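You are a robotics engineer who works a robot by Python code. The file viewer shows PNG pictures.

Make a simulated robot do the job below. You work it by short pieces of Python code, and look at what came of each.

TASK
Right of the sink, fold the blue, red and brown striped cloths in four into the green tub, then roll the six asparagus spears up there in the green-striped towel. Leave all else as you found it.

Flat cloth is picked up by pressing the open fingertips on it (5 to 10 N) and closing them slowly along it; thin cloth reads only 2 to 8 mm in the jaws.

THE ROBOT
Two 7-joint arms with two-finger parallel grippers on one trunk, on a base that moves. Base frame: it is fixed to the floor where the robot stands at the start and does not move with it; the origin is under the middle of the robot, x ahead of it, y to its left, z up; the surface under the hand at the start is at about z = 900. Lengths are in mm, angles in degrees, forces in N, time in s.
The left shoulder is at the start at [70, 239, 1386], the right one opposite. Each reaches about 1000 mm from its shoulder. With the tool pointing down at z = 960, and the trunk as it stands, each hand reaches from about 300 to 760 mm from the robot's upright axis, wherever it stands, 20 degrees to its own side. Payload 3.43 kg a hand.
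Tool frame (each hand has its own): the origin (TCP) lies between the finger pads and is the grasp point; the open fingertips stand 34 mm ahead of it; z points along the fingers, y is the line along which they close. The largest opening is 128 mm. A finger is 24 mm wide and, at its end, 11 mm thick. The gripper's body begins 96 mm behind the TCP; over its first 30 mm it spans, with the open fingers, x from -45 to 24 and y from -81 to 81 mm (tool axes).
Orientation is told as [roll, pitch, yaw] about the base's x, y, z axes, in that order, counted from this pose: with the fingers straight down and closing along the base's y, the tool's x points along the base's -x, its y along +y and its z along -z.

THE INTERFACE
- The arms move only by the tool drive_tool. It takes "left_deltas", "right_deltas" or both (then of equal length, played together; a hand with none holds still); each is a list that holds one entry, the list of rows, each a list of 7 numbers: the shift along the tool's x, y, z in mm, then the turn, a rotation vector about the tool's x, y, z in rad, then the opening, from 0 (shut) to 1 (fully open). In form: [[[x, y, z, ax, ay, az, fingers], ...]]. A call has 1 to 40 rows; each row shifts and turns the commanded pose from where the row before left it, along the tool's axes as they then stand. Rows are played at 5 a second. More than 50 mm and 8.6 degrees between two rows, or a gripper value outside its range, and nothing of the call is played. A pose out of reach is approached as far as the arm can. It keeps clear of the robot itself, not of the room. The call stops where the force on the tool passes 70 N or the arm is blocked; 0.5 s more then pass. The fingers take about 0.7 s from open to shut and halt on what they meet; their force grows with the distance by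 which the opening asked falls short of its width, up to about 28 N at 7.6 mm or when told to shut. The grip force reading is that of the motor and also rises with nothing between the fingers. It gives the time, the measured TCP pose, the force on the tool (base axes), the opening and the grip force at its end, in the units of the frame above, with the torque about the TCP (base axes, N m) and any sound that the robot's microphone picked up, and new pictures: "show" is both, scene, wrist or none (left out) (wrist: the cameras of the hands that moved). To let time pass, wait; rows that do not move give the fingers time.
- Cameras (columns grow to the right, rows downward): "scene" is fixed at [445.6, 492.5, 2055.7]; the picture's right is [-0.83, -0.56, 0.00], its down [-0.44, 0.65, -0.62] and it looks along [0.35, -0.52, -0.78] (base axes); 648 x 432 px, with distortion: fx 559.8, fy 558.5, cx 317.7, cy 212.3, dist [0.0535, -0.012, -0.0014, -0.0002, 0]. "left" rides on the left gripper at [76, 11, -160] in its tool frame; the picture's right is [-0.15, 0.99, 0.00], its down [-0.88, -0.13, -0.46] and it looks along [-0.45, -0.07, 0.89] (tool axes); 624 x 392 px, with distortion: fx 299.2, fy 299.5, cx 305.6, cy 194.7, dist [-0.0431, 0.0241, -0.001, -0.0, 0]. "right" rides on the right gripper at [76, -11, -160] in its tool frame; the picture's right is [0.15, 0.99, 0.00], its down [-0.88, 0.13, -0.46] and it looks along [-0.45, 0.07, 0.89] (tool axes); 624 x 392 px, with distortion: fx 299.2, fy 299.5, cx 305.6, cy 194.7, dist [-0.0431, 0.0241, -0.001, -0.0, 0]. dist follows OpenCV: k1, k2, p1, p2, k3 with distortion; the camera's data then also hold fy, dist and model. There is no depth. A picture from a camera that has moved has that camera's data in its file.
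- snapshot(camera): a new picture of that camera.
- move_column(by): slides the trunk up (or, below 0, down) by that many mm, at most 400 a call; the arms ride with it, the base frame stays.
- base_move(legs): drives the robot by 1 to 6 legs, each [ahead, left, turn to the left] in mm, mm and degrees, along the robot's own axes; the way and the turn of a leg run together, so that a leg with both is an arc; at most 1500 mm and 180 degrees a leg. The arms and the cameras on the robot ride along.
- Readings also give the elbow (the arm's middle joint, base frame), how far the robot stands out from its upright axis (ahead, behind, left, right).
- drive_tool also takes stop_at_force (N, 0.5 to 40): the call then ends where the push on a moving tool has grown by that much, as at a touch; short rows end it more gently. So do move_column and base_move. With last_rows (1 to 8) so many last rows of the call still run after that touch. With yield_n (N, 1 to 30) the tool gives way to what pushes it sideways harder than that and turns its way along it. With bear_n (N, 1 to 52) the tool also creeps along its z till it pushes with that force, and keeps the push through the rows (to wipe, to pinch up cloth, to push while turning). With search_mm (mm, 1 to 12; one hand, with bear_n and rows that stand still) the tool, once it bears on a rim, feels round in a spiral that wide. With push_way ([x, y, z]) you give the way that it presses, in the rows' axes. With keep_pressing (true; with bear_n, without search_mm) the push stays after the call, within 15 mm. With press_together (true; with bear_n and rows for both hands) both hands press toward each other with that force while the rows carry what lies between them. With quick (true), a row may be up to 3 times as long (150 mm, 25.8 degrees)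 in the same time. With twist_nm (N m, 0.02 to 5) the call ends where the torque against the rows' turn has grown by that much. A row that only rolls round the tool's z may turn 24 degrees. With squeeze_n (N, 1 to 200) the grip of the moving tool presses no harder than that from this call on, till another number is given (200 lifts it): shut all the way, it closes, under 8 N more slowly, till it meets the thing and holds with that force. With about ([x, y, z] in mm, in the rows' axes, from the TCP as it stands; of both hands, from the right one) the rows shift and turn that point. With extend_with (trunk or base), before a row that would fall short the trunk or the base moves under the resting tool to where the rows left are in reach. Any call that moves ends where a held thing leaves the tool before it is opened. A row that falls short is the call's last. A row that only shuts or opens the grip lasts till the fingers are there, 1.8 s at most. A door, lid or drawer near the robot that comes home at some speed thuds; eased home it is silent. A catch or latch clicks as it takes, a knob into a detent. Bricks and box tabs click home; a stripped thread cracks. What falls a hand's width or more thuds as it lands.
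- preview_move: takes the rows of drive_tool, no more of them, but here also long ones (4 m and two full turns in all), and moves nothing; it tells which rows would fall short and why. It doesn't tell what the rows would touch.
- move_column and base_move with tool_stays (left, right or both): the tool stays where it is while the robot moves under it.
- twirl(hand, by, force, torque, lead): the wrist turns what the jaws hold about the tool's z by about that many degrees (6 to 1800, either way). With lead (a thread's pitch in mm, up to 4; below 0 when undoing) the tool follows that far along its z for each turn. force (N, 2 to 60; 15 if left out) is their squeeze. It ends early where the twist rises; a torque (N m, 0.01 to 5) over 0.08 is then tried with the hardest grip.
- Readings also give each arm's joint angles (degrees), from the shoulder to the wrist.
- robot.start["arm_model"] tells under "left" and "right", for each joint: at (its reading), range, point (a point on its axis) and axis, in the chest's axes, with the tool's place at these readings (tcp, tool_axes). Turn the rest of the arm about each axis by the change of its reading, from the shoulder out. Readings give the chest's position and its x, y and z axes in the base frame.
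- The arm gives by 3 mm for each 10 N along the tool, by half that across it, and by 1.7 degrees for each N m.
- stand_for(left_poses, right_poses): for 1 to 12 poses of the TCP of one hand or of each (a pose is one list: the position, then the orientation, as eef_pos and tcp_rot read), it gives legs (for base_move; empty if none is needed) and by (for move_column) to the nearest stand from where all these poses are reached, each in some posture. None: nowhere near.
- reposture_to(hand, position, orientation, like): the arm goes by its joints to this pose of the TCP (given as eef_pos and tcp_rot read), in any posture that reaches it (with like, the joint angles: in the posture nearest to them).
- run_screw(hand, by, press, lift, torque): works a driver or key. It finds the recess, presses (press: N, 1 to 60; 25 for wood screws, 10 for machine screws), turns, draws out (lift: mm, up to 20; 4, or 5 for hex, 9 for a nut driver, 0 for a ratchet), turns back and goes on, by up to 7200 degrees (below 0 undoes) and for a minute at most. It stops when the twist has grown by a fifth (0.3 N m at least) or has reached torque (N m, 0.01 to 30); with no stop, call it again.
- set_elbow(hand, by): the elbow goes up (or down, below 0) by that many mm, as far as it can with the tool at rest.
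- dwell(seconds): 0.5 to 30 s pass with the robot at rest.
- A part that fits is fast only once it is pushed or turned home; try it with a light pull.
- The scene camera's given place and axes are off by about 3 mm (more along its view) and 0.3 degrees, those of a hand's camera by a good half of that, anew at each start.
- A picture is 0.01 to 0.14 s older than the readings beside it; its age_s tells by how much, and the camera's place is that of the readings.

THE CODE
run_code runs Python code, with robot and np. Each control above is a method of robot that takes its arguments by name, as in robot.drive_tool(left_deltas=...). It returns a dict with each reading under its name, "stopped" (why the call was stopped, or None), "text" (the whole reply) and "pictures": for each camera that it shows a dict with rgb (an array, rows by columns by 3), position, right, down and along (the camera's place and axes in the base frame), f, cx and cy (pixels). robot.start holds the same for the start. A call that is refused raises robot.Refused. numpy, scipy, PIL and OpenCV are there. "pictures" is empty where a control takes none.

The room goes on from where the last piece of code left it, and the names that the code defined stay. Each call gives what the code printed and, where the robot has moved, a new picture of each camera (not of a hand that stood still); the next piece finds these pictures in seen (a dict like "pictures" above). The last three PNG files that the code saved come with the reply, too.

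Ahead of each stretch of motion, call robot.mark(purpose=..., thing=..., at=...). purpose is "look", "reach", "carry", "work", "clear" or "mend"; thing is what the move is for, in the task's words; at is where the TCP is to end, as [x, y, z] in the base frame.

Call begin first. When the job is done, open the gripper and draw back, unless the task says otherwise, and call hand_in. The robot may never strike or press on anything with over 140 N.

Request:
begin()

```text
The code runs in /workdir/runs/start0.
time: 0.0
left_eef_pos: [392.5, 204.8, 1428.5]
left_tcp_rot: [-0.1, 0.1, 0.1]
left_contact_force: [0.0, 0.0, 0.0]
left_torque: [0.0, 0.0, 0.0]
left_grip_width: 127.9
left_grasp_force: 0.0
left_joint angles: [131.1, 46.3, -89.5, 124.0, 130.6, -98.2, 81.0]
left_elbow: [311.0, 527.0, 1596.0]
right_eef_pos: [501.5, -145.6, 1408.7]
right_tcp_rot: [-0.1, 0.2, 0.3]
right_contact_force: [0.0, 0.0, 0.0]
right_torque: [0.0, 0.0, 0.0]
right_grip_width: 127.9
right_grasp_force: 0.1
right_joint angles: [126.9, 34.6, -97.6, 107.9, -57.1, 94.1, -107.9]
right_elbow: [369.0, -456.0, 1606.0]
trunk travel left (down, up): [-866.0, 74.0]
robot x, y, heading: [-3.5, -0.6, -0.1]
stands out: [550.0, 300.0, 600.0, 530.0]
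chest position: [4.9, 0.4, 1385.8]
chest axes: [[1.0, 0.0, -0.0035], [0.0, 1.0, -0.0003], [0.0035, 0.0003, 1.0]]
at 0 s; pictures: scene, right, left
```

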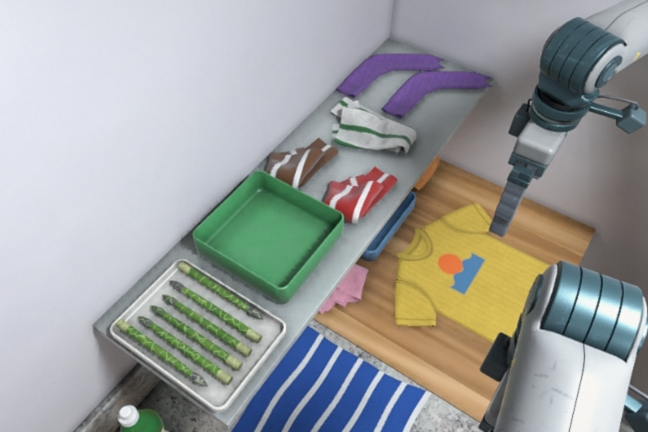

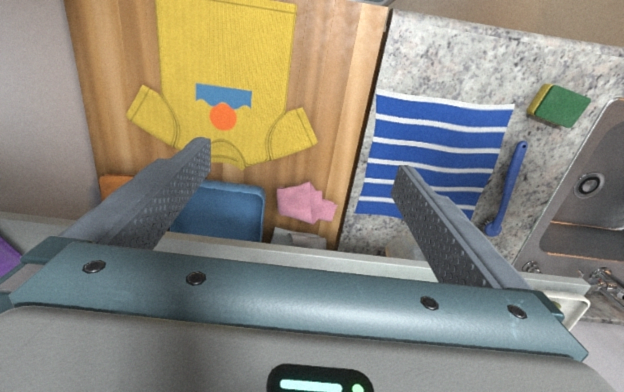

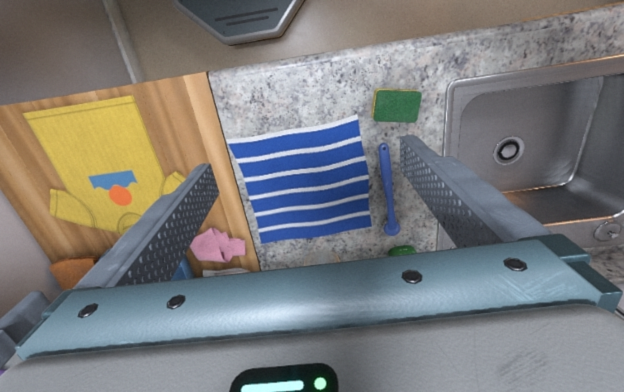

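```python
import numpy as np, cv2
from PIL import Image
print(robot.start.keys())
for k,v in robot.start.items():
    if k not in('pictures','text'): print(k, v)
P0=robot.start['pictures']
for k,p in P0.items():
    print(k,{a:b for a,b in p.items() if a!='rgb'})
def up(p,name,s=2,box=None):
    im=p['rgb'] if isinstance(p,dict) else p
    im=np.asarray(im).astype(np.uint8)
    if box is not None:
        im=im[box[1]:box[3],box[0]:box[2]]
    im=cv2.resize(im,None,fx=s,fy=s,interpolation=cv2.INTER_CUBIC)
    Image.fromarray(im).save(name)
up(P0['scene'],'s.png',3)
up(P0['left'],'l.png',3)
up(P0['right'],'r.png',3)
```

```text
dict_keys(['stopped', 'text', 'time', 'left_eef_pos', 'left_tcp_rot', 'left_contact_force', 'left_torque', 'left_grip_width', 'left_grasp_force', 'left_joint angles', 'left_elbow', 'right_eef_pos', 'right_tcp_rot', 'right_contact_force', 'right_torque', 'right_grip_width', 'right_grasp_force', 'right_joint angles', 'right_elbow', 'trunk travel left (down, up)', 'robot x, y, heading', 'stands out', 'chest position', 'chest axes', 'pictures', 'arm_model'])
stopped None
time 0.0
left_eef_pos [392.5, 204.8, 1428.5]
left_tcp_rot [-0.1, 0.1, 0.1]
left_contact_force [0.0, 0.0, 0.0]
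left_torque [0.0, 0.0, 0.0]
left_grip_width 127.9
left_grasp_force 0.0
left_joint angles [131.1, 46.3, -89.5, 124.0, 130.6, -98.2, 81.0]
left_elbow [311.0, 527.0, 1596.0]
right_eef_pos [501.5, -145.6, 1408.7]
right_tcp_rot [-0.1, 0.2, 0.3]
right_contact_force [0.0, 0.0, 0.0]
right_torque [0.0, 0.0, 0.0]
right_grip_width 127.9
right_grasp_force 0.1
right_joint angles [126.9, 34.6, -97.6, 107.9, -57.1, 94.1, -107.9]
right_elbow [369.0, -456.0, 1606.0]
trunk travel left (down, up) [-866.0, 74.0]
robot x, y, heading [-3.5, -0.6, -0.1]
stands out [550.0, 300.0, 600.0, 530.0]
chest position [4.9, 0.4, 1385.8]
chest axes [[1.0, 0.0, -0.0035], [0.0, 1.0, -0.0003], [0.0035, 0.0003, 1.0]]
arm_model {'left': {'at': [131.05, 46.33, -89.46, 124.04, 130.61, -98.25, 81.05], 'range': [[-66.0, 170.0], [-23.0, 147.0], [-147.0, 147.0], [2.0, 144.0], [-164.0, 164.0], [-115.0, 115.0], [-172.0, 172.0]], 'point': [[65.1, 162.9, 0.6], [65.1, 239.0, 0.7], [131.8, 332.0, 59.2], [305.1, 526.3, 211.6], [345.6, 428.0, 248.5], [381.0, 204.3, 281.9], [381.4, 204.3, 226.9]], 'axis': [[0.0, -1.0, -0.0003], [-0.6594, -0.0002, 0.7518], [-0.5191, -0.7232, -0.4556], [0.6646, -0.0063, -0.7472], [-0.1548, 0.9771, -0.146], [-0.9875, -0.1574, -0.0058], [-0.0061, 0.0017, 1.0]], 'slides': [False, False, False, False, False, False, False], 'tcp': [382.5, 204.0, 45.9], 'tool_axes': [[-1.0, -0.0018, -0.0061], [-0.0018, 1.0, -0.0017], [0.0061, -0.0017, -1.0]]}, 'right': {'at': [126.92, 34.61, -97.6, 107.86, -57.09, 94.09, -107.91], 'range': [[-66.0, 170.0], [-23.0, 147.0], [-147.0, 147.0], [2.0, 144.0], [-164.0, 164.0], [-115.0, 115.0], [-172.0, 172.0]], 'point': [[65.1, -163.7, 0.5], [65.1, -239.9, 0.5], [149.5, -312.9, 64.3], [363.5, -456.6, 220.9], [421.7, -363.7, 246.3], [490.8, -146.2, 262.6], [491.0, -146.2, 207.6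]], 'axis': [[0.0, -1.0, -0.0003], [0.6036, 0.0002, -0.7973], [0.6562, -0.5682, 0.4966], [-0.5384, 0.1085, 0.8357], [0.302, 0.9506, 0.0711], [-0.953, 0.303, -0.0032], [0.003, -0.0012, -1.0]], 'slides': [False, False, False, False, False, False, False], 'tcp': [491.6, -146.4, 26.6], 'tool_axes': [[-1.0, -0.0047, -0.003], [-0.0047, 1.0, -0.0012], [0.003, -0.0012, -1.0]]}}
scene {'position': array([ 445.6,  492.5, 2055.7]), 'right': array([-0.8262, -0.5634,  0.    ]), 'down': array([-0.4405,  0.646 , -0.6234]), 'along': array([ 0.3512, -0.515 , -0.7819]), 'f': 559.8, 'cx': 317.7, 'cy': 212.3, 'fy': 558.5, 'dist': array([ 0.0535, -0.012 , -0.0014, -0.0002,  0.    ]), 'model': 'radial', 'age_s': 0.098}
right {'position': array([ 426.6, -158.2, 1568.2]), 'right': array([-0.1502,  0.9886, -0.0013]), 'down': array([0.8817, 0.1346, 0.4522]), 'along': array([ 0.4472,  0.0668, -0.8919]), 'f': 299.2, 'cx': 305.6, 'cy': 194.7, 'fy': 299.5, 'dist': array([-0.0431,  0.0241, -0.001 , -0.    ,  0.    ]), 'model': 'radial', 'age_s': 0.111}
left {'position': array([ 316.6,  216.4, 1587.7]), 'right': array([ 0.1452,  0.9894, -0.0024]), 'down': array([ 0.8811, -0.1283,  0.4553]), 'along': array([ 0.4502, -0.0682, -0.8903]), 'f': 299.2, 'cx': 305.6, 'cy': 194.7, 'fy': 299.5, 'dist': array([-0.0431,  0.0241, -0.001 , -0.    ,  0.    ]), 'model': 'radial', 'age_s': 0.095}
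at 0 s; pictures: s.png, l.png, r.png
```

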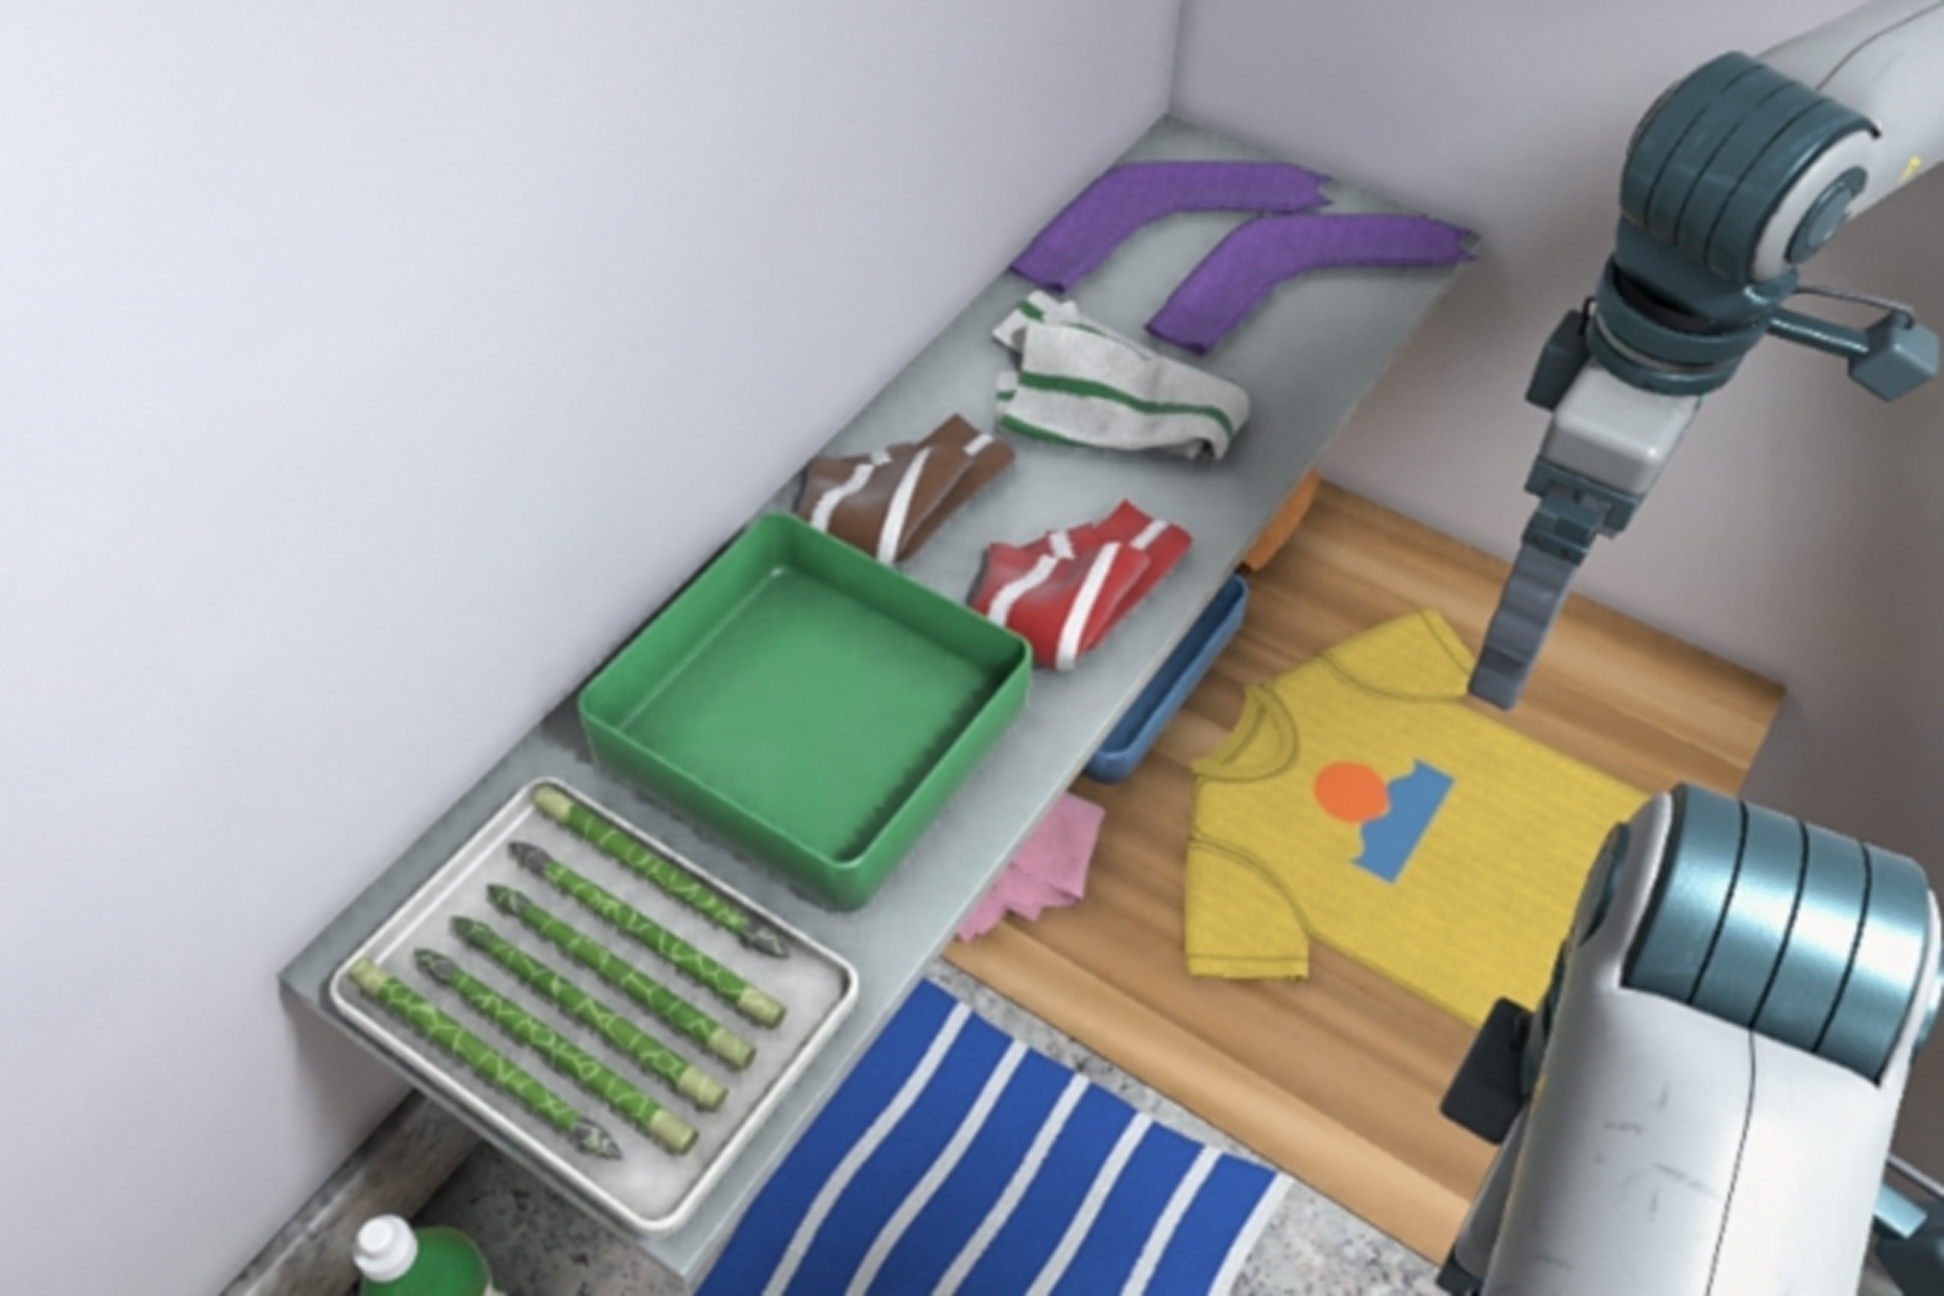

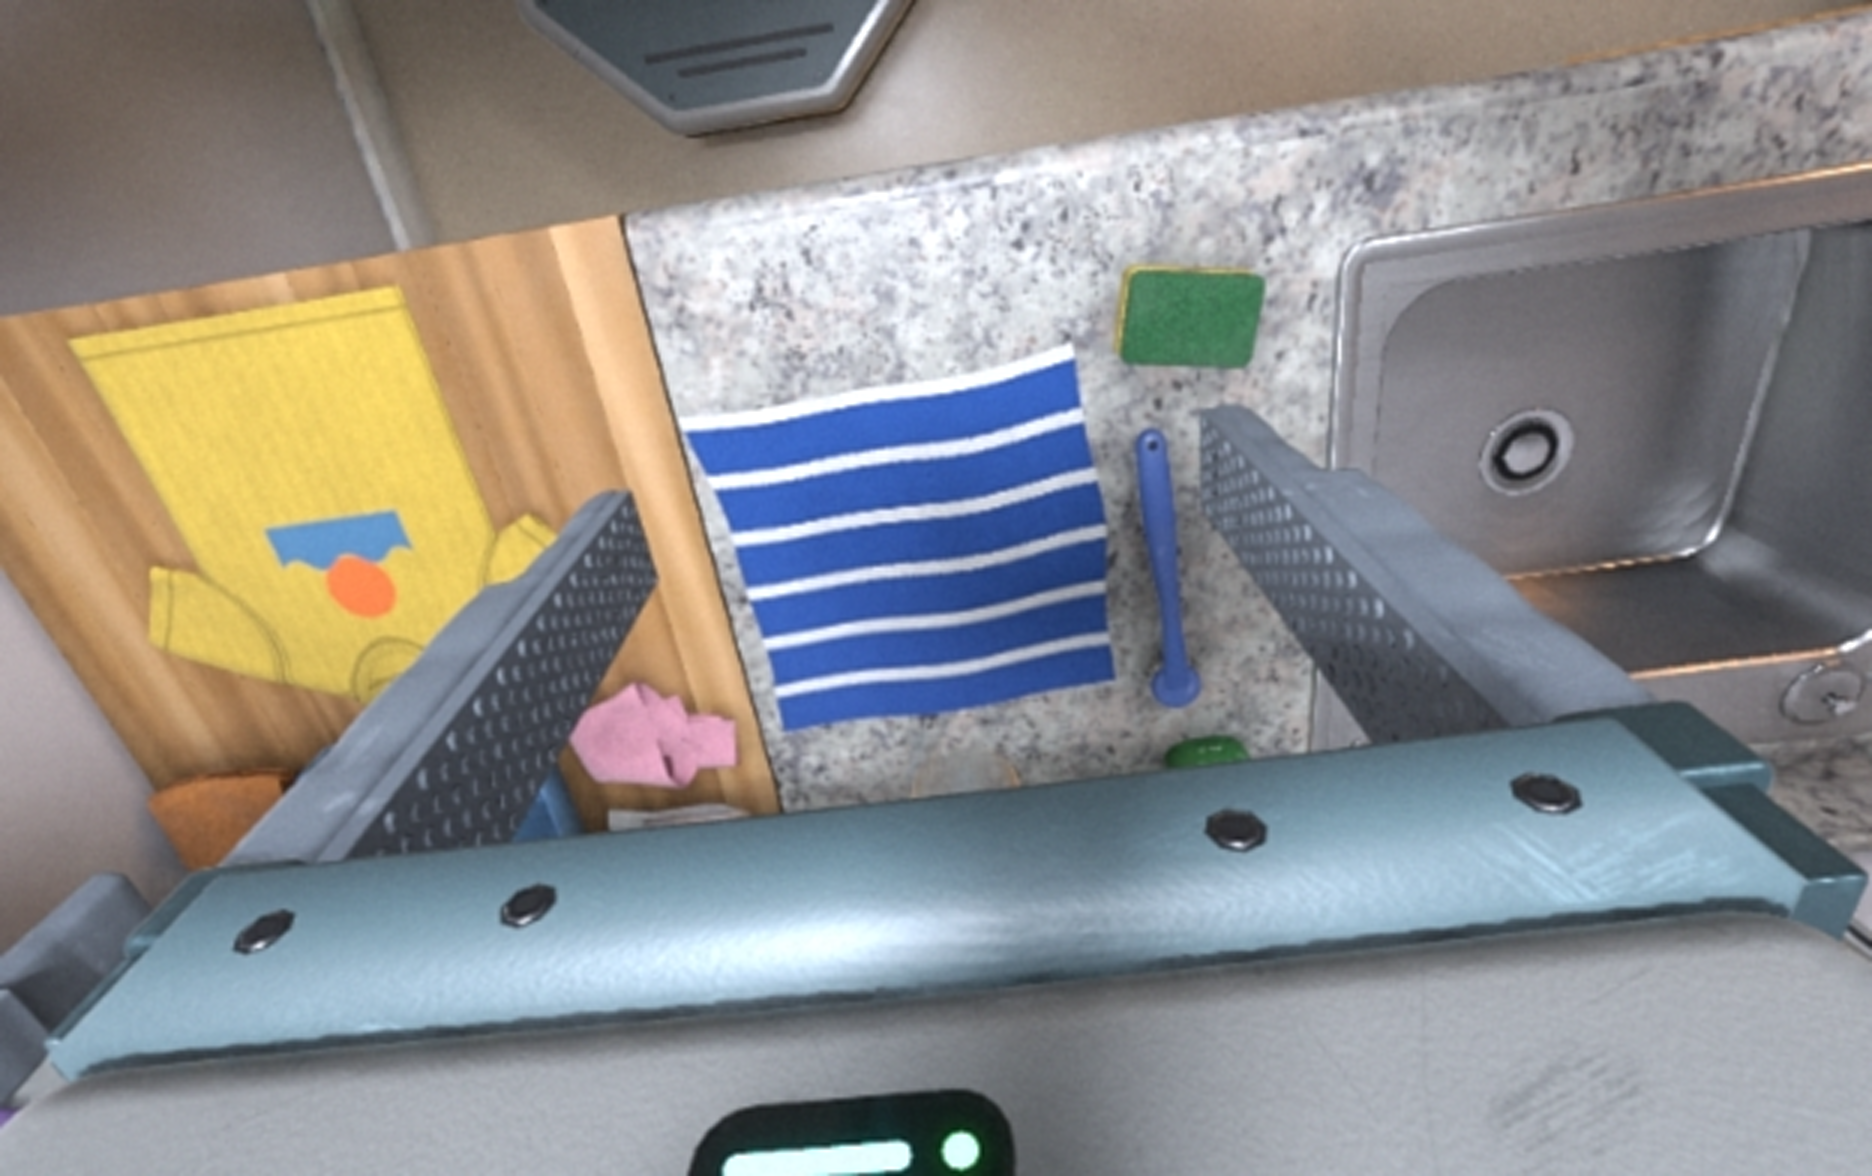

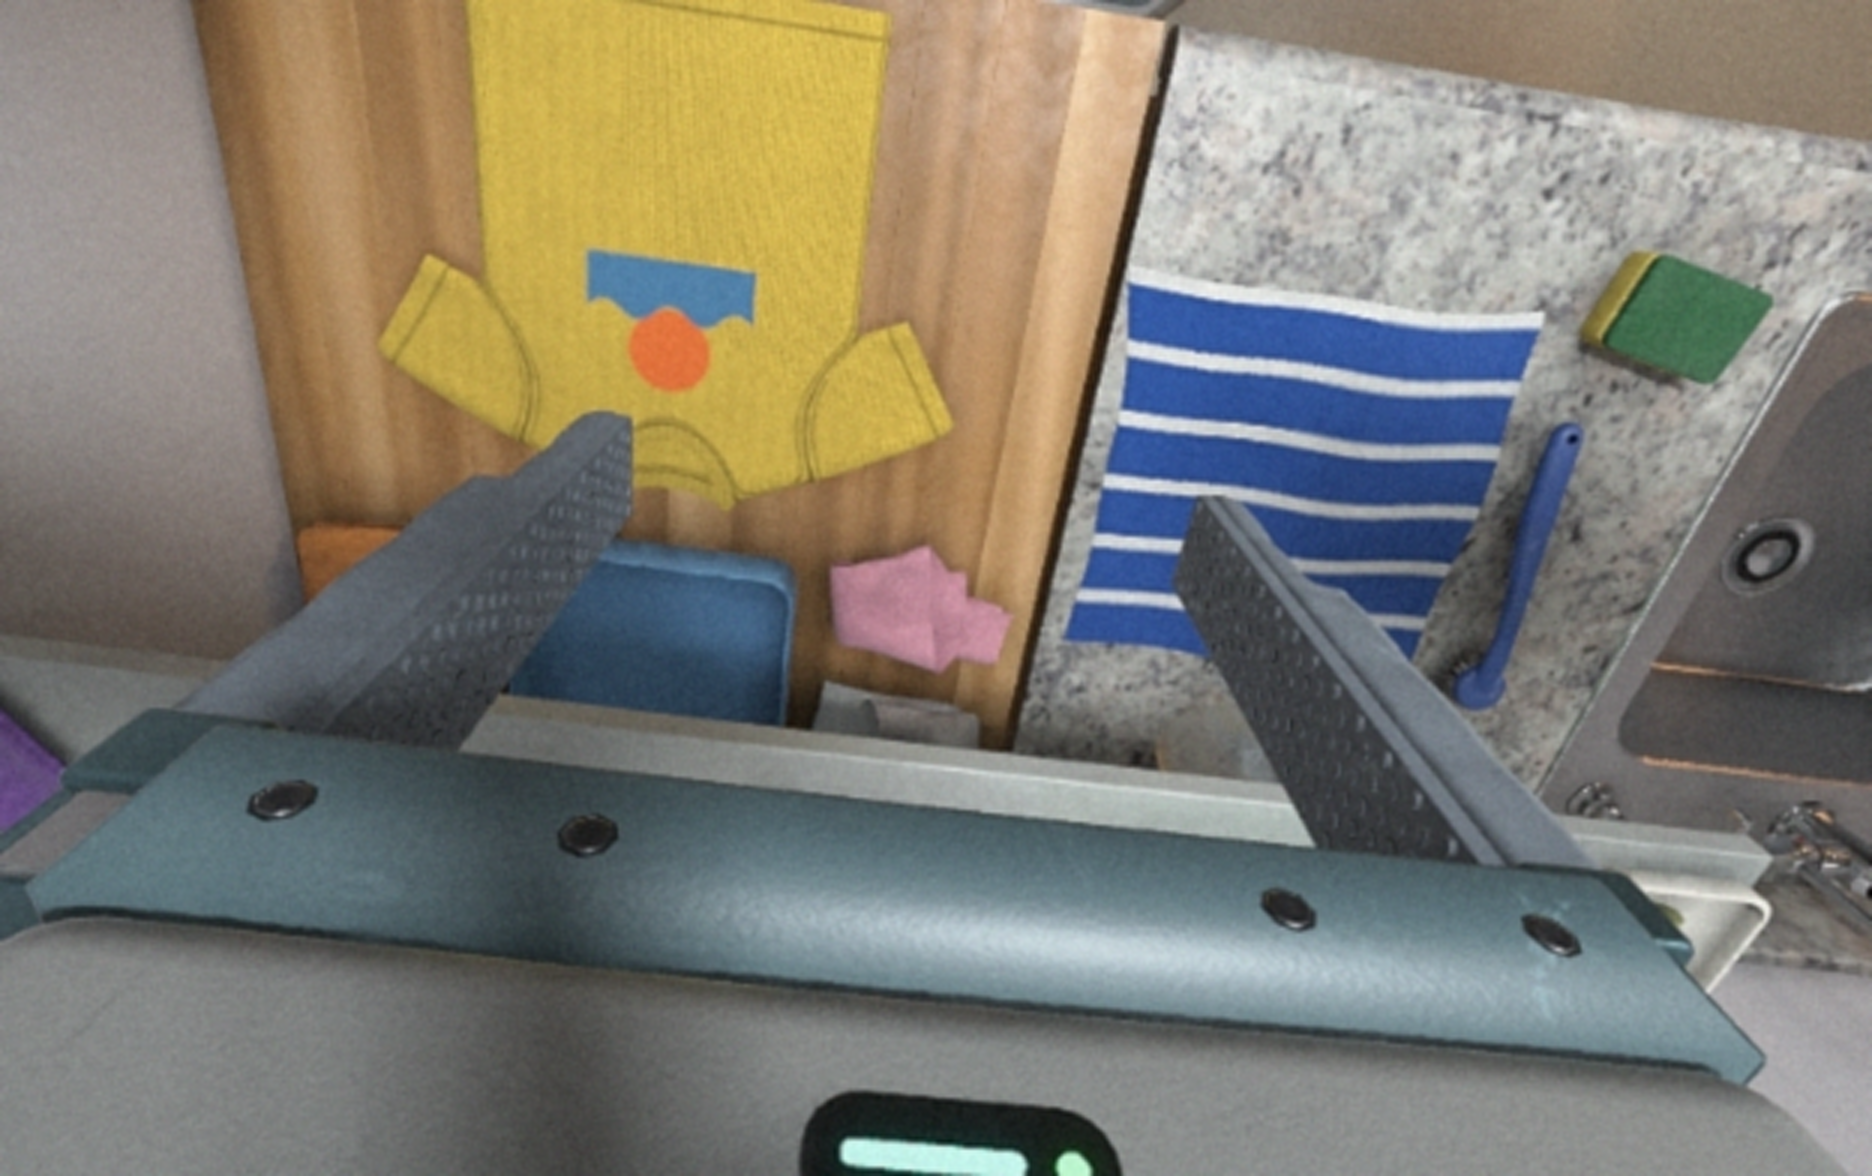

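```python
from scipy.spatial.transform import Rotation as Rot
def Kd(p):
    K=np.array([[p['f'],0,p['cx']],[0,p.get('fy',p['f']),p['cy']],[0,0,1.]])
    return K,np.array(p.get('dist',np.zeros(5)),float)
def Rc(p): return np.array([p['right'],p['down'],p['along']],float)
def ray(p,uv):
    K,d=Kd(p)
    n=cv2.undistortPoints(np.array([[uv]],float),K,d)[0,0]
    v=Rc(p).T@np.array([n[0],n[1],1.]); return np.array(p['position'],float),v/np.linalg.norm(v)
def onz(p,uv,z):
    o,v=ray(p,uv); return o+v*(z-o[2])/v[2]
def proj(p,X):
    K,d=Kd(p); X=np.atleast_2d(np.array(X,float))
    c=(X-p['position'])@Rc(p).T
    uv,_=cv2.projectPoints(c,np.zeros(3),np.zeros(3),K,d)
    return uv[:,0,:]
def tri(*obs):
    A=np.zeros((3,3));b=np.zeros(3);rs=[]
    for p,uv in obs:
        o,v=ray(p,uv);M=np.eye(3)-np.outer(v,v);A+=M;b+=M@o;rs.append((o,v))
    X=np.linalg.solve(A,b)
    return X.round(1),[round(float(np.linalg.norm(np.cross(X-o,v))),1) for o,v in rs]
S,L,R=P0['scene'],P0['left'],P0['right']
def t3(*a): return (a[0]/3-1/3,a[1]/3-1/3)
print('blue near-right',tri((S,t3(1295,1178)),(L,t3(681,419)),(R,t3(1130,267))))
print('blue far-right',tri((S,t3(924,978)),(L,t3(783,730)),(R,t3(1064,640))))
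print('blue near-left',tri((L,t3(1073,344)),(R,t3(1543,313))))
print('blue far-left',onz(L,t3(1116,681),900))
print('orange dot',tri((S,t3(1349,793)),(L,t3(360,586)),(R,t3(669,350))))
print('shelf corner',tri((S,t3(686,1278)),(R,t3(1772,860))))
print('tray corner',tri((S,t3(652,1228)),(R,t3(1760,900))))
for n,uv in dict(edge1=(622,214),edge2=(1860,8),edge0=(0,318),seam=(780,810),sponge1=(1120,270),sponge2=(1255,368),brush1=(1152,432),brush2=(1177,706),sink=(1340,250),sink2=(1312,740),bottle=(1208,750),glass=(965,770)).items():
    print(n,onz(L,t3(*uv),900).round())
```

```text
blue near-right (array([491.5,   1. , 906.8]), [5.1, 1.7, 3.7])
blue far-right (array([791.9,  20.5, 909.5]), [2.8, 2.0, 2.4])
blue near-left (array([474. , 308.3, 906.5]), [2.8, 2.8])
blue far-left [787.5784493  328.39040434 900.        ]
orange dot (array([ 602.4, -324.4,  888.9]), [5.5, 4.0, 3.4])
shelf corner (array([ 702. ,  344.5, 1215.1]), [3.5, 3.5])
tray corner (array([ 724.1,  338.8, 1227. ]), [6.9, 6.9])
edge1 [339.  -3. 900.]
edge2 [337. 832. 900.]
edge0 [ 339. -494.  900.]
seam [892.  -8. 900.]
sponge1 [429. 348. 900.]
sponge2 [516. 448. 900.]
brush1 [556. 367. 900.]
brush2 [824. 383. 900.]
sink [438. 508. 900.]
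sink2 [882. 511. 900.]
bottle [879. 412. 900.]
glass [869. 180. 900.]
at 0 s; pictures: none, as the robot has not moved
```

```python
def ortho(p,z,xr,yr,s=2.0,name=None,grid=50,pts=None):
    # top view: up = +x, left = +y
    xs=np.arange(xr[1],xr[0],-1/s); ys=np.arange(yr[1],yr[0],-1/s)
    Y,X=np.meshgrid(ys,xs)
    W=np.stack([X.ravel(),Y.ravel(),np.full(X.size,z)],1)
    c=(W-p['position'])@Rc(p).T
    K,d=Kd(p)
    zz=np.maximum(c[:,2],1e-3)
    a=c[:,0]/zz;b=c[:,1]/zz;r2=a*a+b*b
    f=1+d[0]*r2+d[1]*r2*r2
    a2=a*f+2*d[2]*a*b+d[3]*(r2+2*a*a); b2=b*f+d[2]*(r2+2*b*b)+2*d[3]*a*b
    u=K[0,0]*a2+K[0,2];v=K[1,1]*b2+K[1,2]
    bad=(c[:,2]<1)|(r2>2.5);u[bad]=-9;v[bad]=-9
    im=cv2.remap(np.asarray(p['rgb']).astype(np.uint8),u.reshape(X.shape).astype(np.float32),v.reshape(X.shape).astype(np.float32),cv2.INTER_CUBIC)
    raw=im.copy()
    if grid:
        ov=im.copy()
        for x in range(int(np.ceil(xr[0]/grid))*grid,int(xr[1])+1,grid):
            r=int((xr[1]-x)*s);cv2.line(ov,(0,r),(im.shape[1],r),(255,255,0),1)
        for y in range(int(np.ceil(yr[0]/grid))*grid,int(yr[1])+1,grid):
            cc=int((yr[1]-y)*s);cv2.line(ov,(cc,0),(cc,im.shape[0]),(255,255,0),1)
        im=cv2.addWeighted(ov,0.35,im,0.65,0)
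        for x in range(int(np.ceil(xr[0]/grid))*grid,int(xr[1])+1,grid):
            cv2.putText(im,str(x),(2,int((xr[1]-x)*s)-2),cv2.FONT_HERSHEY_SIMPLEX,0.45,(255,0,255),1,cv2.LINE_AA)
        for y in range(int(np.ceil(yr[0]/grid))*grid,int(yr[1])+1,grid):
            cv2.putText(im,str(y),(int((yr[1]-y)*s)+2,12),cv2.FONT_HERSHEY_SIMPLEX,0.45,(255,0,255),1,cv2.LINE_AA)
    if pts is not None:
        for q in pts: cv2.circle(im,(int((yr[1]-q[1])*s),int((xr[1]-q[0])*s)),5,(255,0,255),2)
    if name: Image.fromarray(im).save(name)
    return im
ortho(S,1215,(620,1080),(-800,420),1.6,'a.png');
ortho(L,902,(300,950),(-300,600),1.8,'b.png');
ortho(R,902,(300,1000),(-700,600),1.4,'c.png');
```

```text
at 0 s; pictures: a.png, b.png, c.png
```

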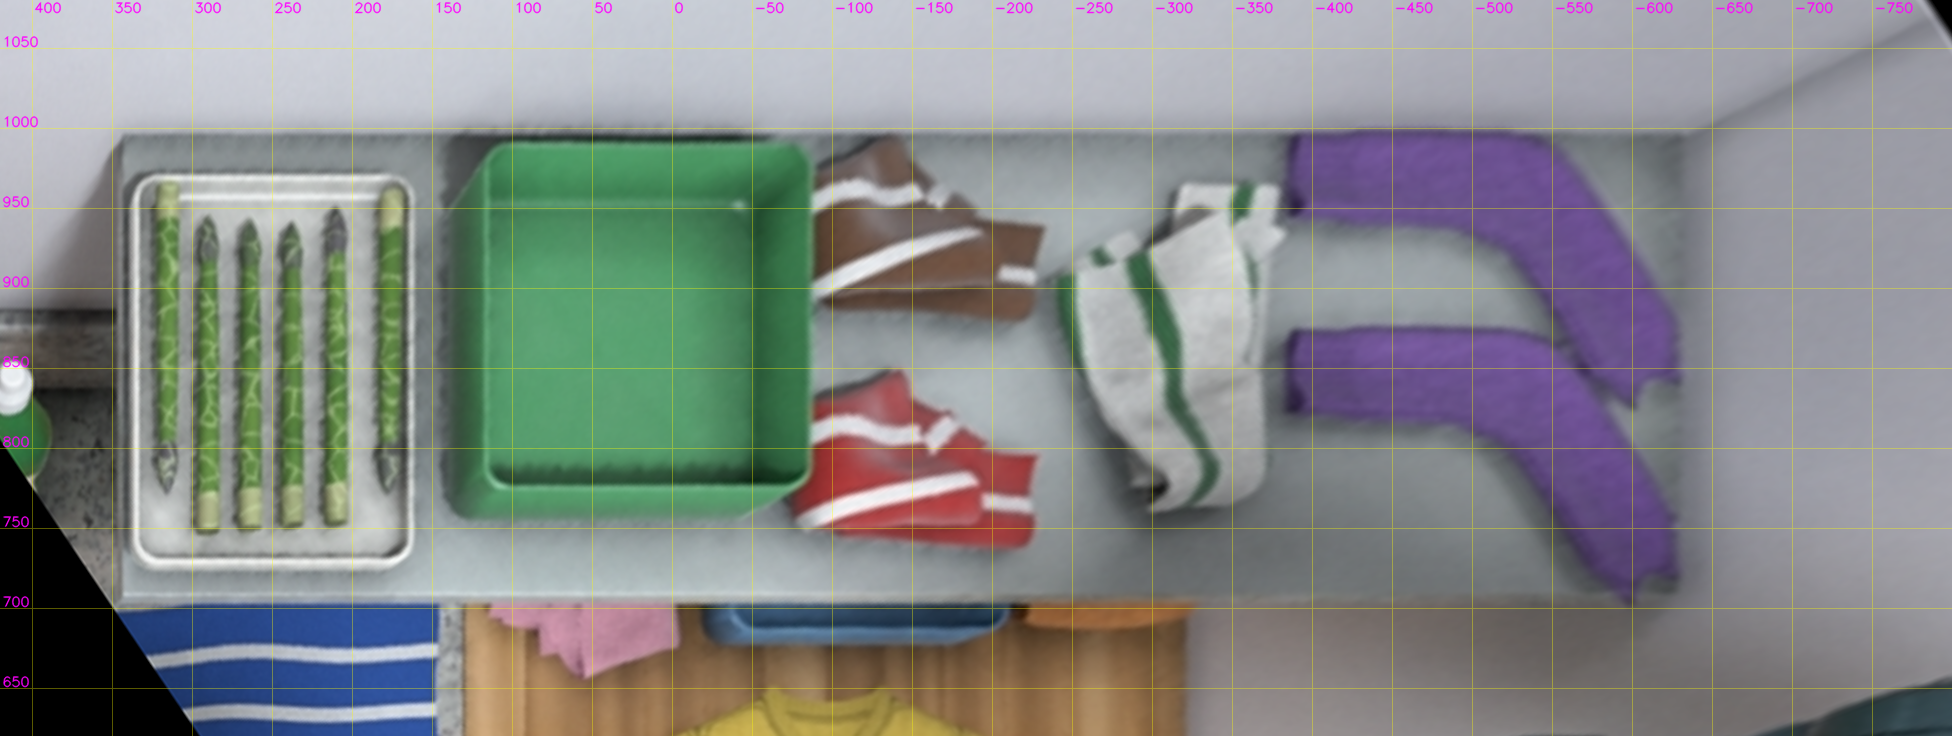

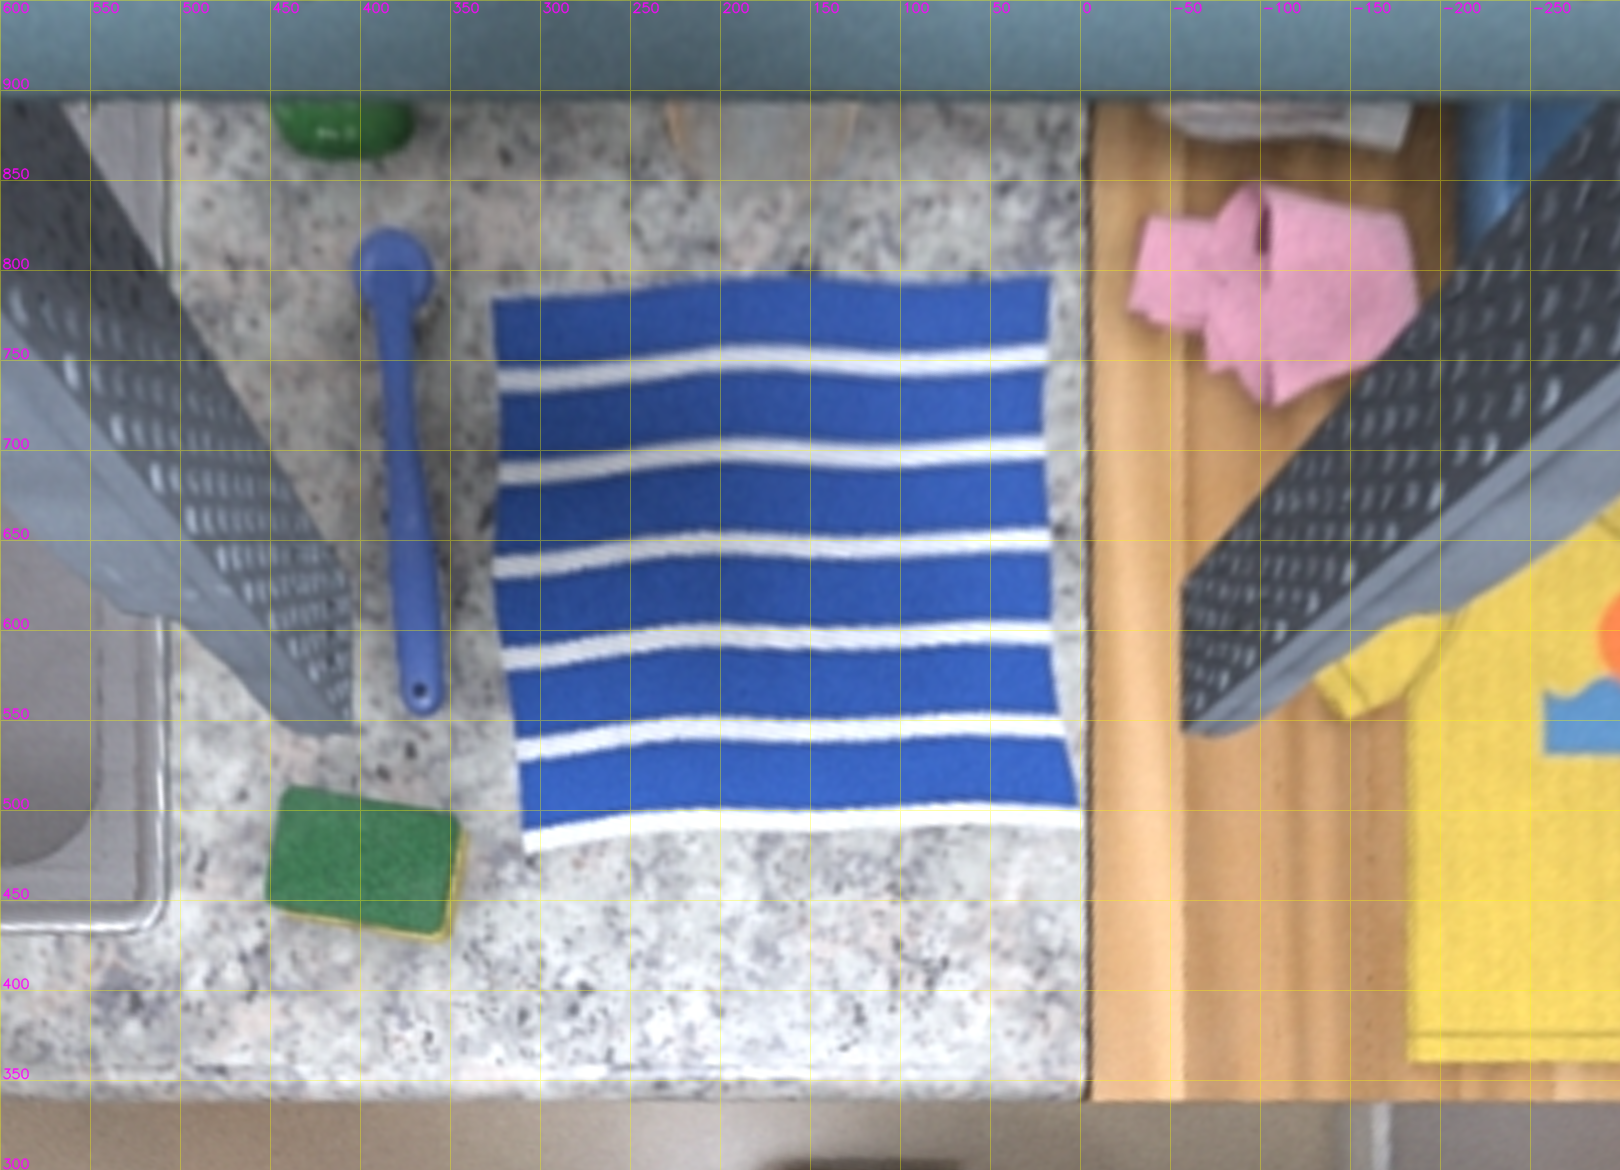

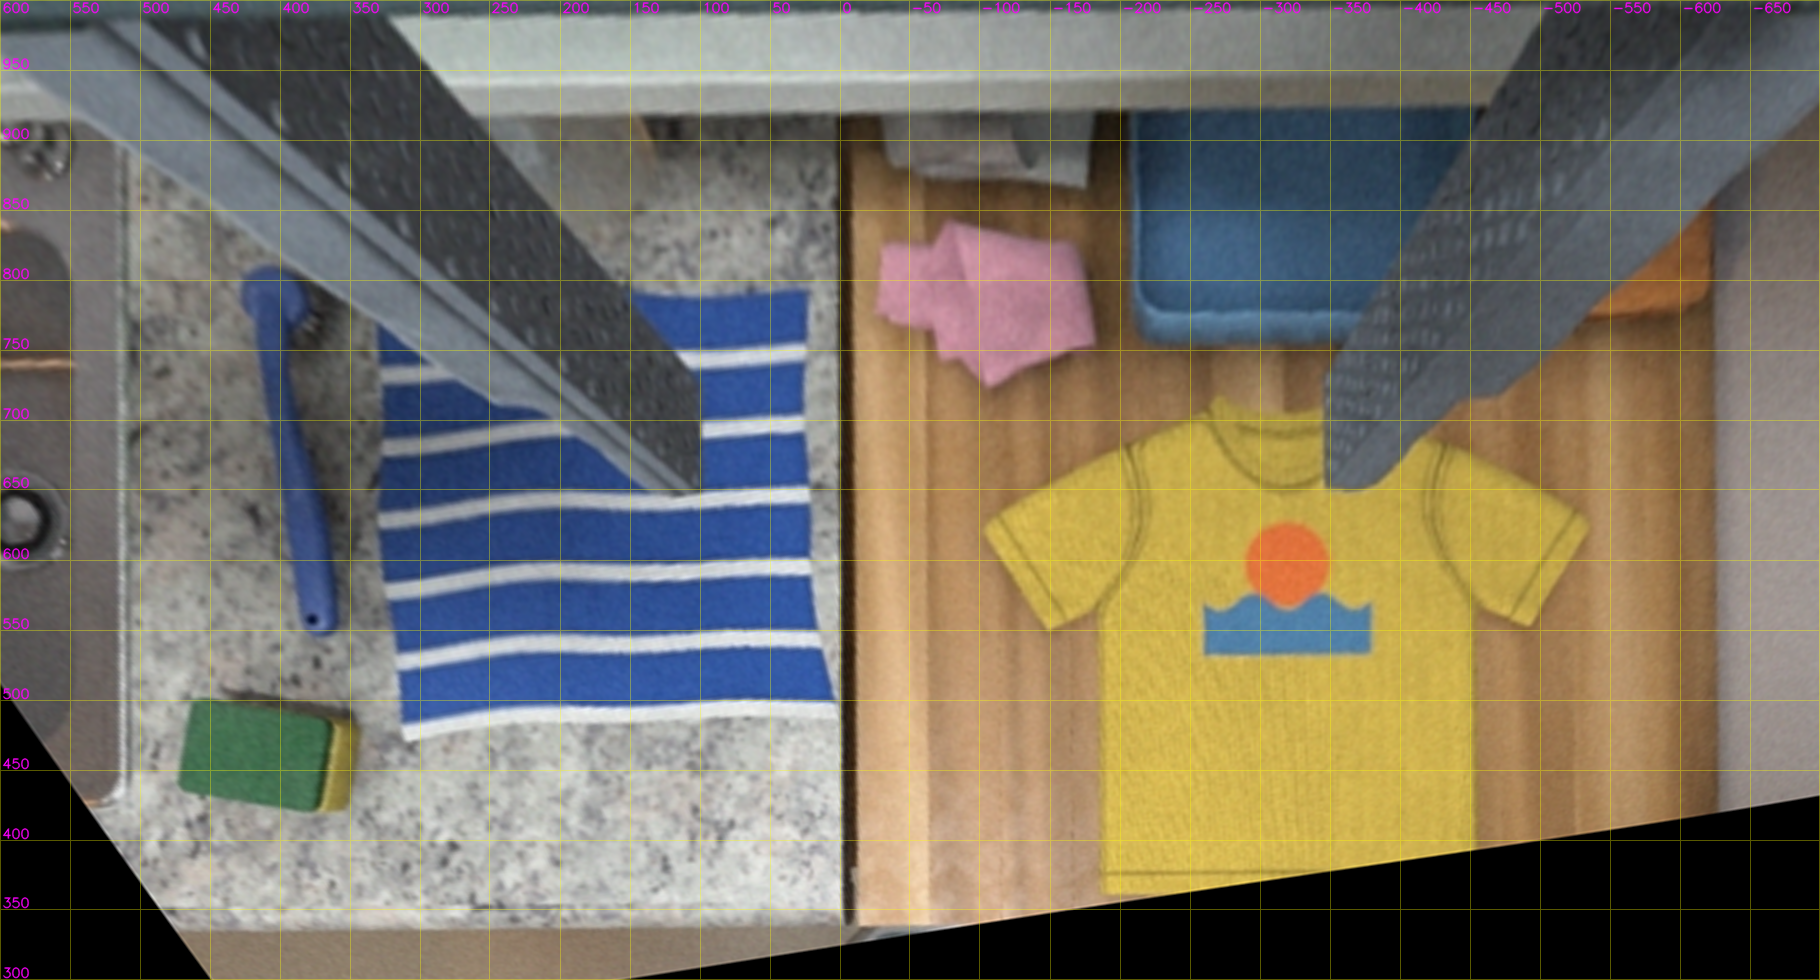

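```python
from scipy.interpolate import PchipInterpolator, CubicSpline
R0=np.diag([-1.,1,-1])
def Rrpy(r): return Rot.from_euler('xyz',r,degrees=True).as_matrix()@R0
def rpy(Rm): return Rot.from_matrix(Rm@R0).as_euler('xyz',degrees=True)
def O(yaw=0,fwd=0,side=0):
    # yaw about the fingers, then lean: fwd>0 fingers point to +x, side>0 fingers point to +y
    return Rot.from_euler('x',side,degrees=True).as_matrix()@Rot.from_euler('y',-fwd,degrees=True).as_matrix()@Rot.from_euler('z',yaw,degrees=True).as_matrix()@R0
ST={'last':robot.start,'grip':{'left':1.0,'right':1.0}}
def pose(h):
    r=ST['last']; return np.array(r[h+'_eef_pos'],float),Rrpy(r[h+'_tcp_rot'])
TIP=34.
def tip(h):
    p,Rm=pose(h); return p+Rm[:,2]*TIP
def W(t,Rm,g=None):
    # waypoint given by the fingertip point; g opening in mm
    return (np.array(t,float),Rm,None if g is None else g/128.)
def rep(r,hs=('left','right')):
    ST['last']=r
    print('t',r['time'],'stopped:',r['stopped'])
    for h in hs:
        print(' ',h,'tip',tip(h).round(1),'rpy',r[h+'_tcp_rot'],'F',r[h+'_contact_force'],'w',r[h+'_grip_width'],'gf',r[h+'_grasp_force'],'q',np.round(r[h+'_joint angles']).astype(int).tolist(),'elb',r[h+'_elbow'])
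    known=('time','left_','right_','trunk','robot x','stands','chest')
    for l in r['text'].split('\n'):
        if not l.startswith(known) or 'mean' in l: print('  |',l)
def plan(left=None,right=None,v=38.,a=6.5,ease=True,start=None,n=None):
    hs={h:w for h,w in (('left',left),('right',right)) if w}
    m=len(next(iter(hs.values())))
    D={}
    for h,w in hs.items():
        assert len(w)==m
        if start and h in start: t0,Rm,g=start[h]
        else: t0,Rm,g=tip(h),pose(h)[1],ST['grip'][h]
        T=[t0];Rs=[Rm];G=[g]
        for t,Rw,gg in w:
            T.append(t);Rs.append(Rs[-1] if Rw is None else Rw);G.append(G[-1] if gg is None else gg)
        D[h]=(np.array(T),Rs,np.array(G))
    vs=np.broadcast_to(v,m)
    c=np.full(m,0.3)
    for h,(T,Rs,G) in D.items():
        for i in range(m):
            ang=np.degrees(Rot.from_matrix(Rs[i].T@Rs[i+1]).magnitude())
            c[i]=max(c[i],np.linalg.norm(T[i+1]-T[i])/vs[i],ang/a)
    s=np.r_[0,np.cumsum(c)]
    N=n or int(np.ceil(s[-1]+(1.5 if ease else 0)))
    while True:
        wgt=np.ones(N)
        if ease and N>=4: wgt[0]=wgt[-1]=0.45; wgt[1]=wgt[-2]=0.85
        u=np.r_[0,np.cumsum(wgt)]; u=u/u[-1]*s[-1]
        out={};ok=True;PP={}
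        for h,(T,Rs,G) in D.items():
            Tt=PchipInterpolator(s,T)(u); Gt=np.interp(u,s,G)
            Q=[Rot.from_matrix(x).as_quat() for x in Rs]
            for i in range(1,len(Q)):
                if Q[i]@Q[i-1]<0: Q[i]=-Q[i]
            Rt=Rot.from_quat(PchipInterpolator(s,np.array(Q))(u)).as_matrix()
            Pt=Tt-Rt[:,:,2]*TIP
            rows=[]
            for k in range(N):
                d=Rt[k].T@(Pt[k+1]-Pt[k]); rv=Rot.from_matrix(Rt[k].T@Rt[k+1]).as_rotvec()
                if np.linalg.norm(d)>49 or np.degrees(np.linalg.norm(rv))>8.4: ok=False
                rows.append([float(x) for x in (*d,*rv,np.clip(Gt[k+1],0,1))])
            out[h]=rows;PP[h]=(Tt,Rt)
        if ok: break
        N+=1
    ST['PP']=PP
    return out
def prev(rows):
    r=robot.preview_move(**{h+'_deltas':[x[:40]] for h,x in rows.items()}); print('rows',len(next(iter(rows.values()))),r['text'])
def play(rows,hold=0,**kw):
    rows={h:list(x)+[[0,0,0,0,0,0,x[-1][6]]]*hold for h,x in rows.items()}
    N=len(next(iter(rows.values())))
    k=int(np.ceil(N/40));b=np.linspace(0,N,k+1).round().astype(int)
    for i in range(k):
        r=robot.drive_tool(**{h+'_deltas':[x[b[i]:b[i+1]]] for h,x in rows.items()},**kw)
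        for h,x in rows.items(): ST['grip'][h]=x[b[i+1]-1][6]
        ST['last']=r
        if r['stopped']: break
    rep(r,tuple(rows)); return r
def go(left=None,right=None,v=38.,a=6.5,hold=0,n=None,ease=True,**kw):
    return play(plan(left,right,v,a,ease,n=n),hold,**kw)
def mark(purpose,thing,t,Rm=None):
    t=np.array(t,float)-(np.array([0,0,-1.]) if Rm is None else Rm[:,2])*TIP
    robot.mark(purpose=purpose,thing=thing,at=[float(round(x)) for x in t])
def snap(c):
    r=robot.snapshot(camera=c); return r['pictures'][c]
# arm model
AM=robot.start['arm_model']
def fk(h,q,chest=None):
    m=AM[h];Rm=np.eye(3);t=np.zeros(3);pts=[]
    for i in range(7):
        ax=np.array(m['axis'][i]);ax=ax/np.linalg.norm(ax);pt=np.array(m['point'][i])
        pts.append(Rm@pt+t)
        Ri=Rot.from_rotvec(ax*np.radians(q[i]-m['at'][i])).as_matrix()
        t=Rm@(pt-Ri@pt)+t;Rm=Rm@Ri
    C=np.array(ST['last']['chest position'] if chest is None else chest);A=np.array(ST['last']['chest axes']).T
    return A@(Rm@np.array(m['tcp'])+t)+C, A@Rm@np.array(m['tool_axes']).T, [A@x+C for x in pts]
print(fk('left',robot.start['left_joint angles'])[0],fk('right',robot.start['right_joint angles'])[0])
rows=plan([W((505,290,960),O(-90),36)],[W((520,22,960),O(-90),36)])
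prev(rows)
for n,uv in dict(b1=(690,135),b2=(840,108)).items():
    for z in (150,250,350): print(n,z,onz(L,t3(*uv),z).round())
```

```text
[ 387.78230767  204.12437851 1430.54130225] [ 496.41913233 -145.98007273 1410.43914354]
rows 16 every row is in reach
b1 150 [ 275. -114.  150.]
b1 250 [277. -91. 250.]
b1 350 [280. -68. 350.]
b2 150 [273. 107. 150.]
b2 250 [276. 115. 250.]
b2 350 [279. 122. 350.]
at 0 s; pictures: scene
```

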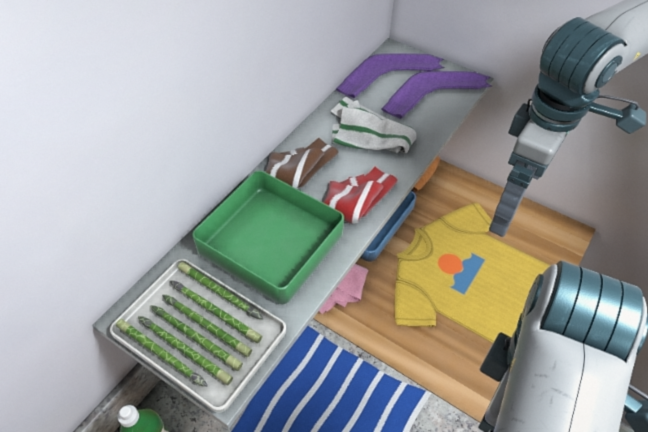

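```python
mark('reach','blue striped cloth',(505,290,950))
r=go([W((504,290,950),O(-90),36)],[W((520,24,950),O(-90),36)])
print(r['text'])
```

```text
t 4.5 stopped: None
  left tip [503.7 289.2 951.8] rpy [0.1, 0.0, -90.2] F [-0.2, -0.2, 0.2] w 35.9 gf 0.1 q [83, 54, -108, 117, 74, -71, -23] elb [345.0, 566.0, 1340.0]
  right tip [519.   23.4 950.4] rpy [0.2, -0.1, -90.2] F [0.1, 0.4, 0.0] w 35.9 gf 0.1 q [96, 6, -125, 101, -91, 55, 4] elb [498.0, -256.0, 1415.0]
  | left joints allow a turn about the tool's z of: [150.0, -200.0]
  | right joints allow a turn about the tool's z of: [170.0, -170.0]
time: 4.5
left_eef_pos: [503.6, 289.2, 985.8]
left_tcp_rot: [0.1, 0.0, -90.2]
left_contact_force: [-0.2, -0.2, 0.2]
left_torque: [0.05, -0.05, 0.02]
left_grip_width: 35.9
left_grasp_force: 0.1
left_joint angles: [82.6, 53.7, -107.6, 117.4, 74.3, -71.4, -23.1]
left_elbow: [345.0, 566.0, 1340.0]
right_eef_pos: [518.9, 23.5, 984.4]
right_tcp_rot: [0.2, -0.1, -90.2]
right_contact_force: [0.1, 0.4, 0.0]
right_torque: [-0.08, 0.0, 0.0]
right_grip_width: 35.9
right_grasp_force: 0.1
right_joint angles: [96.4, 5.8, -124.8, 101.4, -90.6, 55.3, 4.1]
right_elbow: [498.0, -256.0, 1415.0]
left joints allow a turn about the tool's z of: [150.0, -200.0]
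right joints allow a turn about the tool's z of: [170.0, -170.0]
trunk travel left (down, up): [-866.0, 74.0]
robot x, y, heading: [-3.5, -0.6, -0.1]
stands out: [580.0, 300.0, 650.0, 330.0]
chest position: [5.7, 1.8, 1385.1]
chest axes: [[1.0, 0.0, -0.0041], [0.0, 1.0, -0.0013], [0.0041, 0.0013, 1.0]]
at 5 s; pictures: scene, right, left
```

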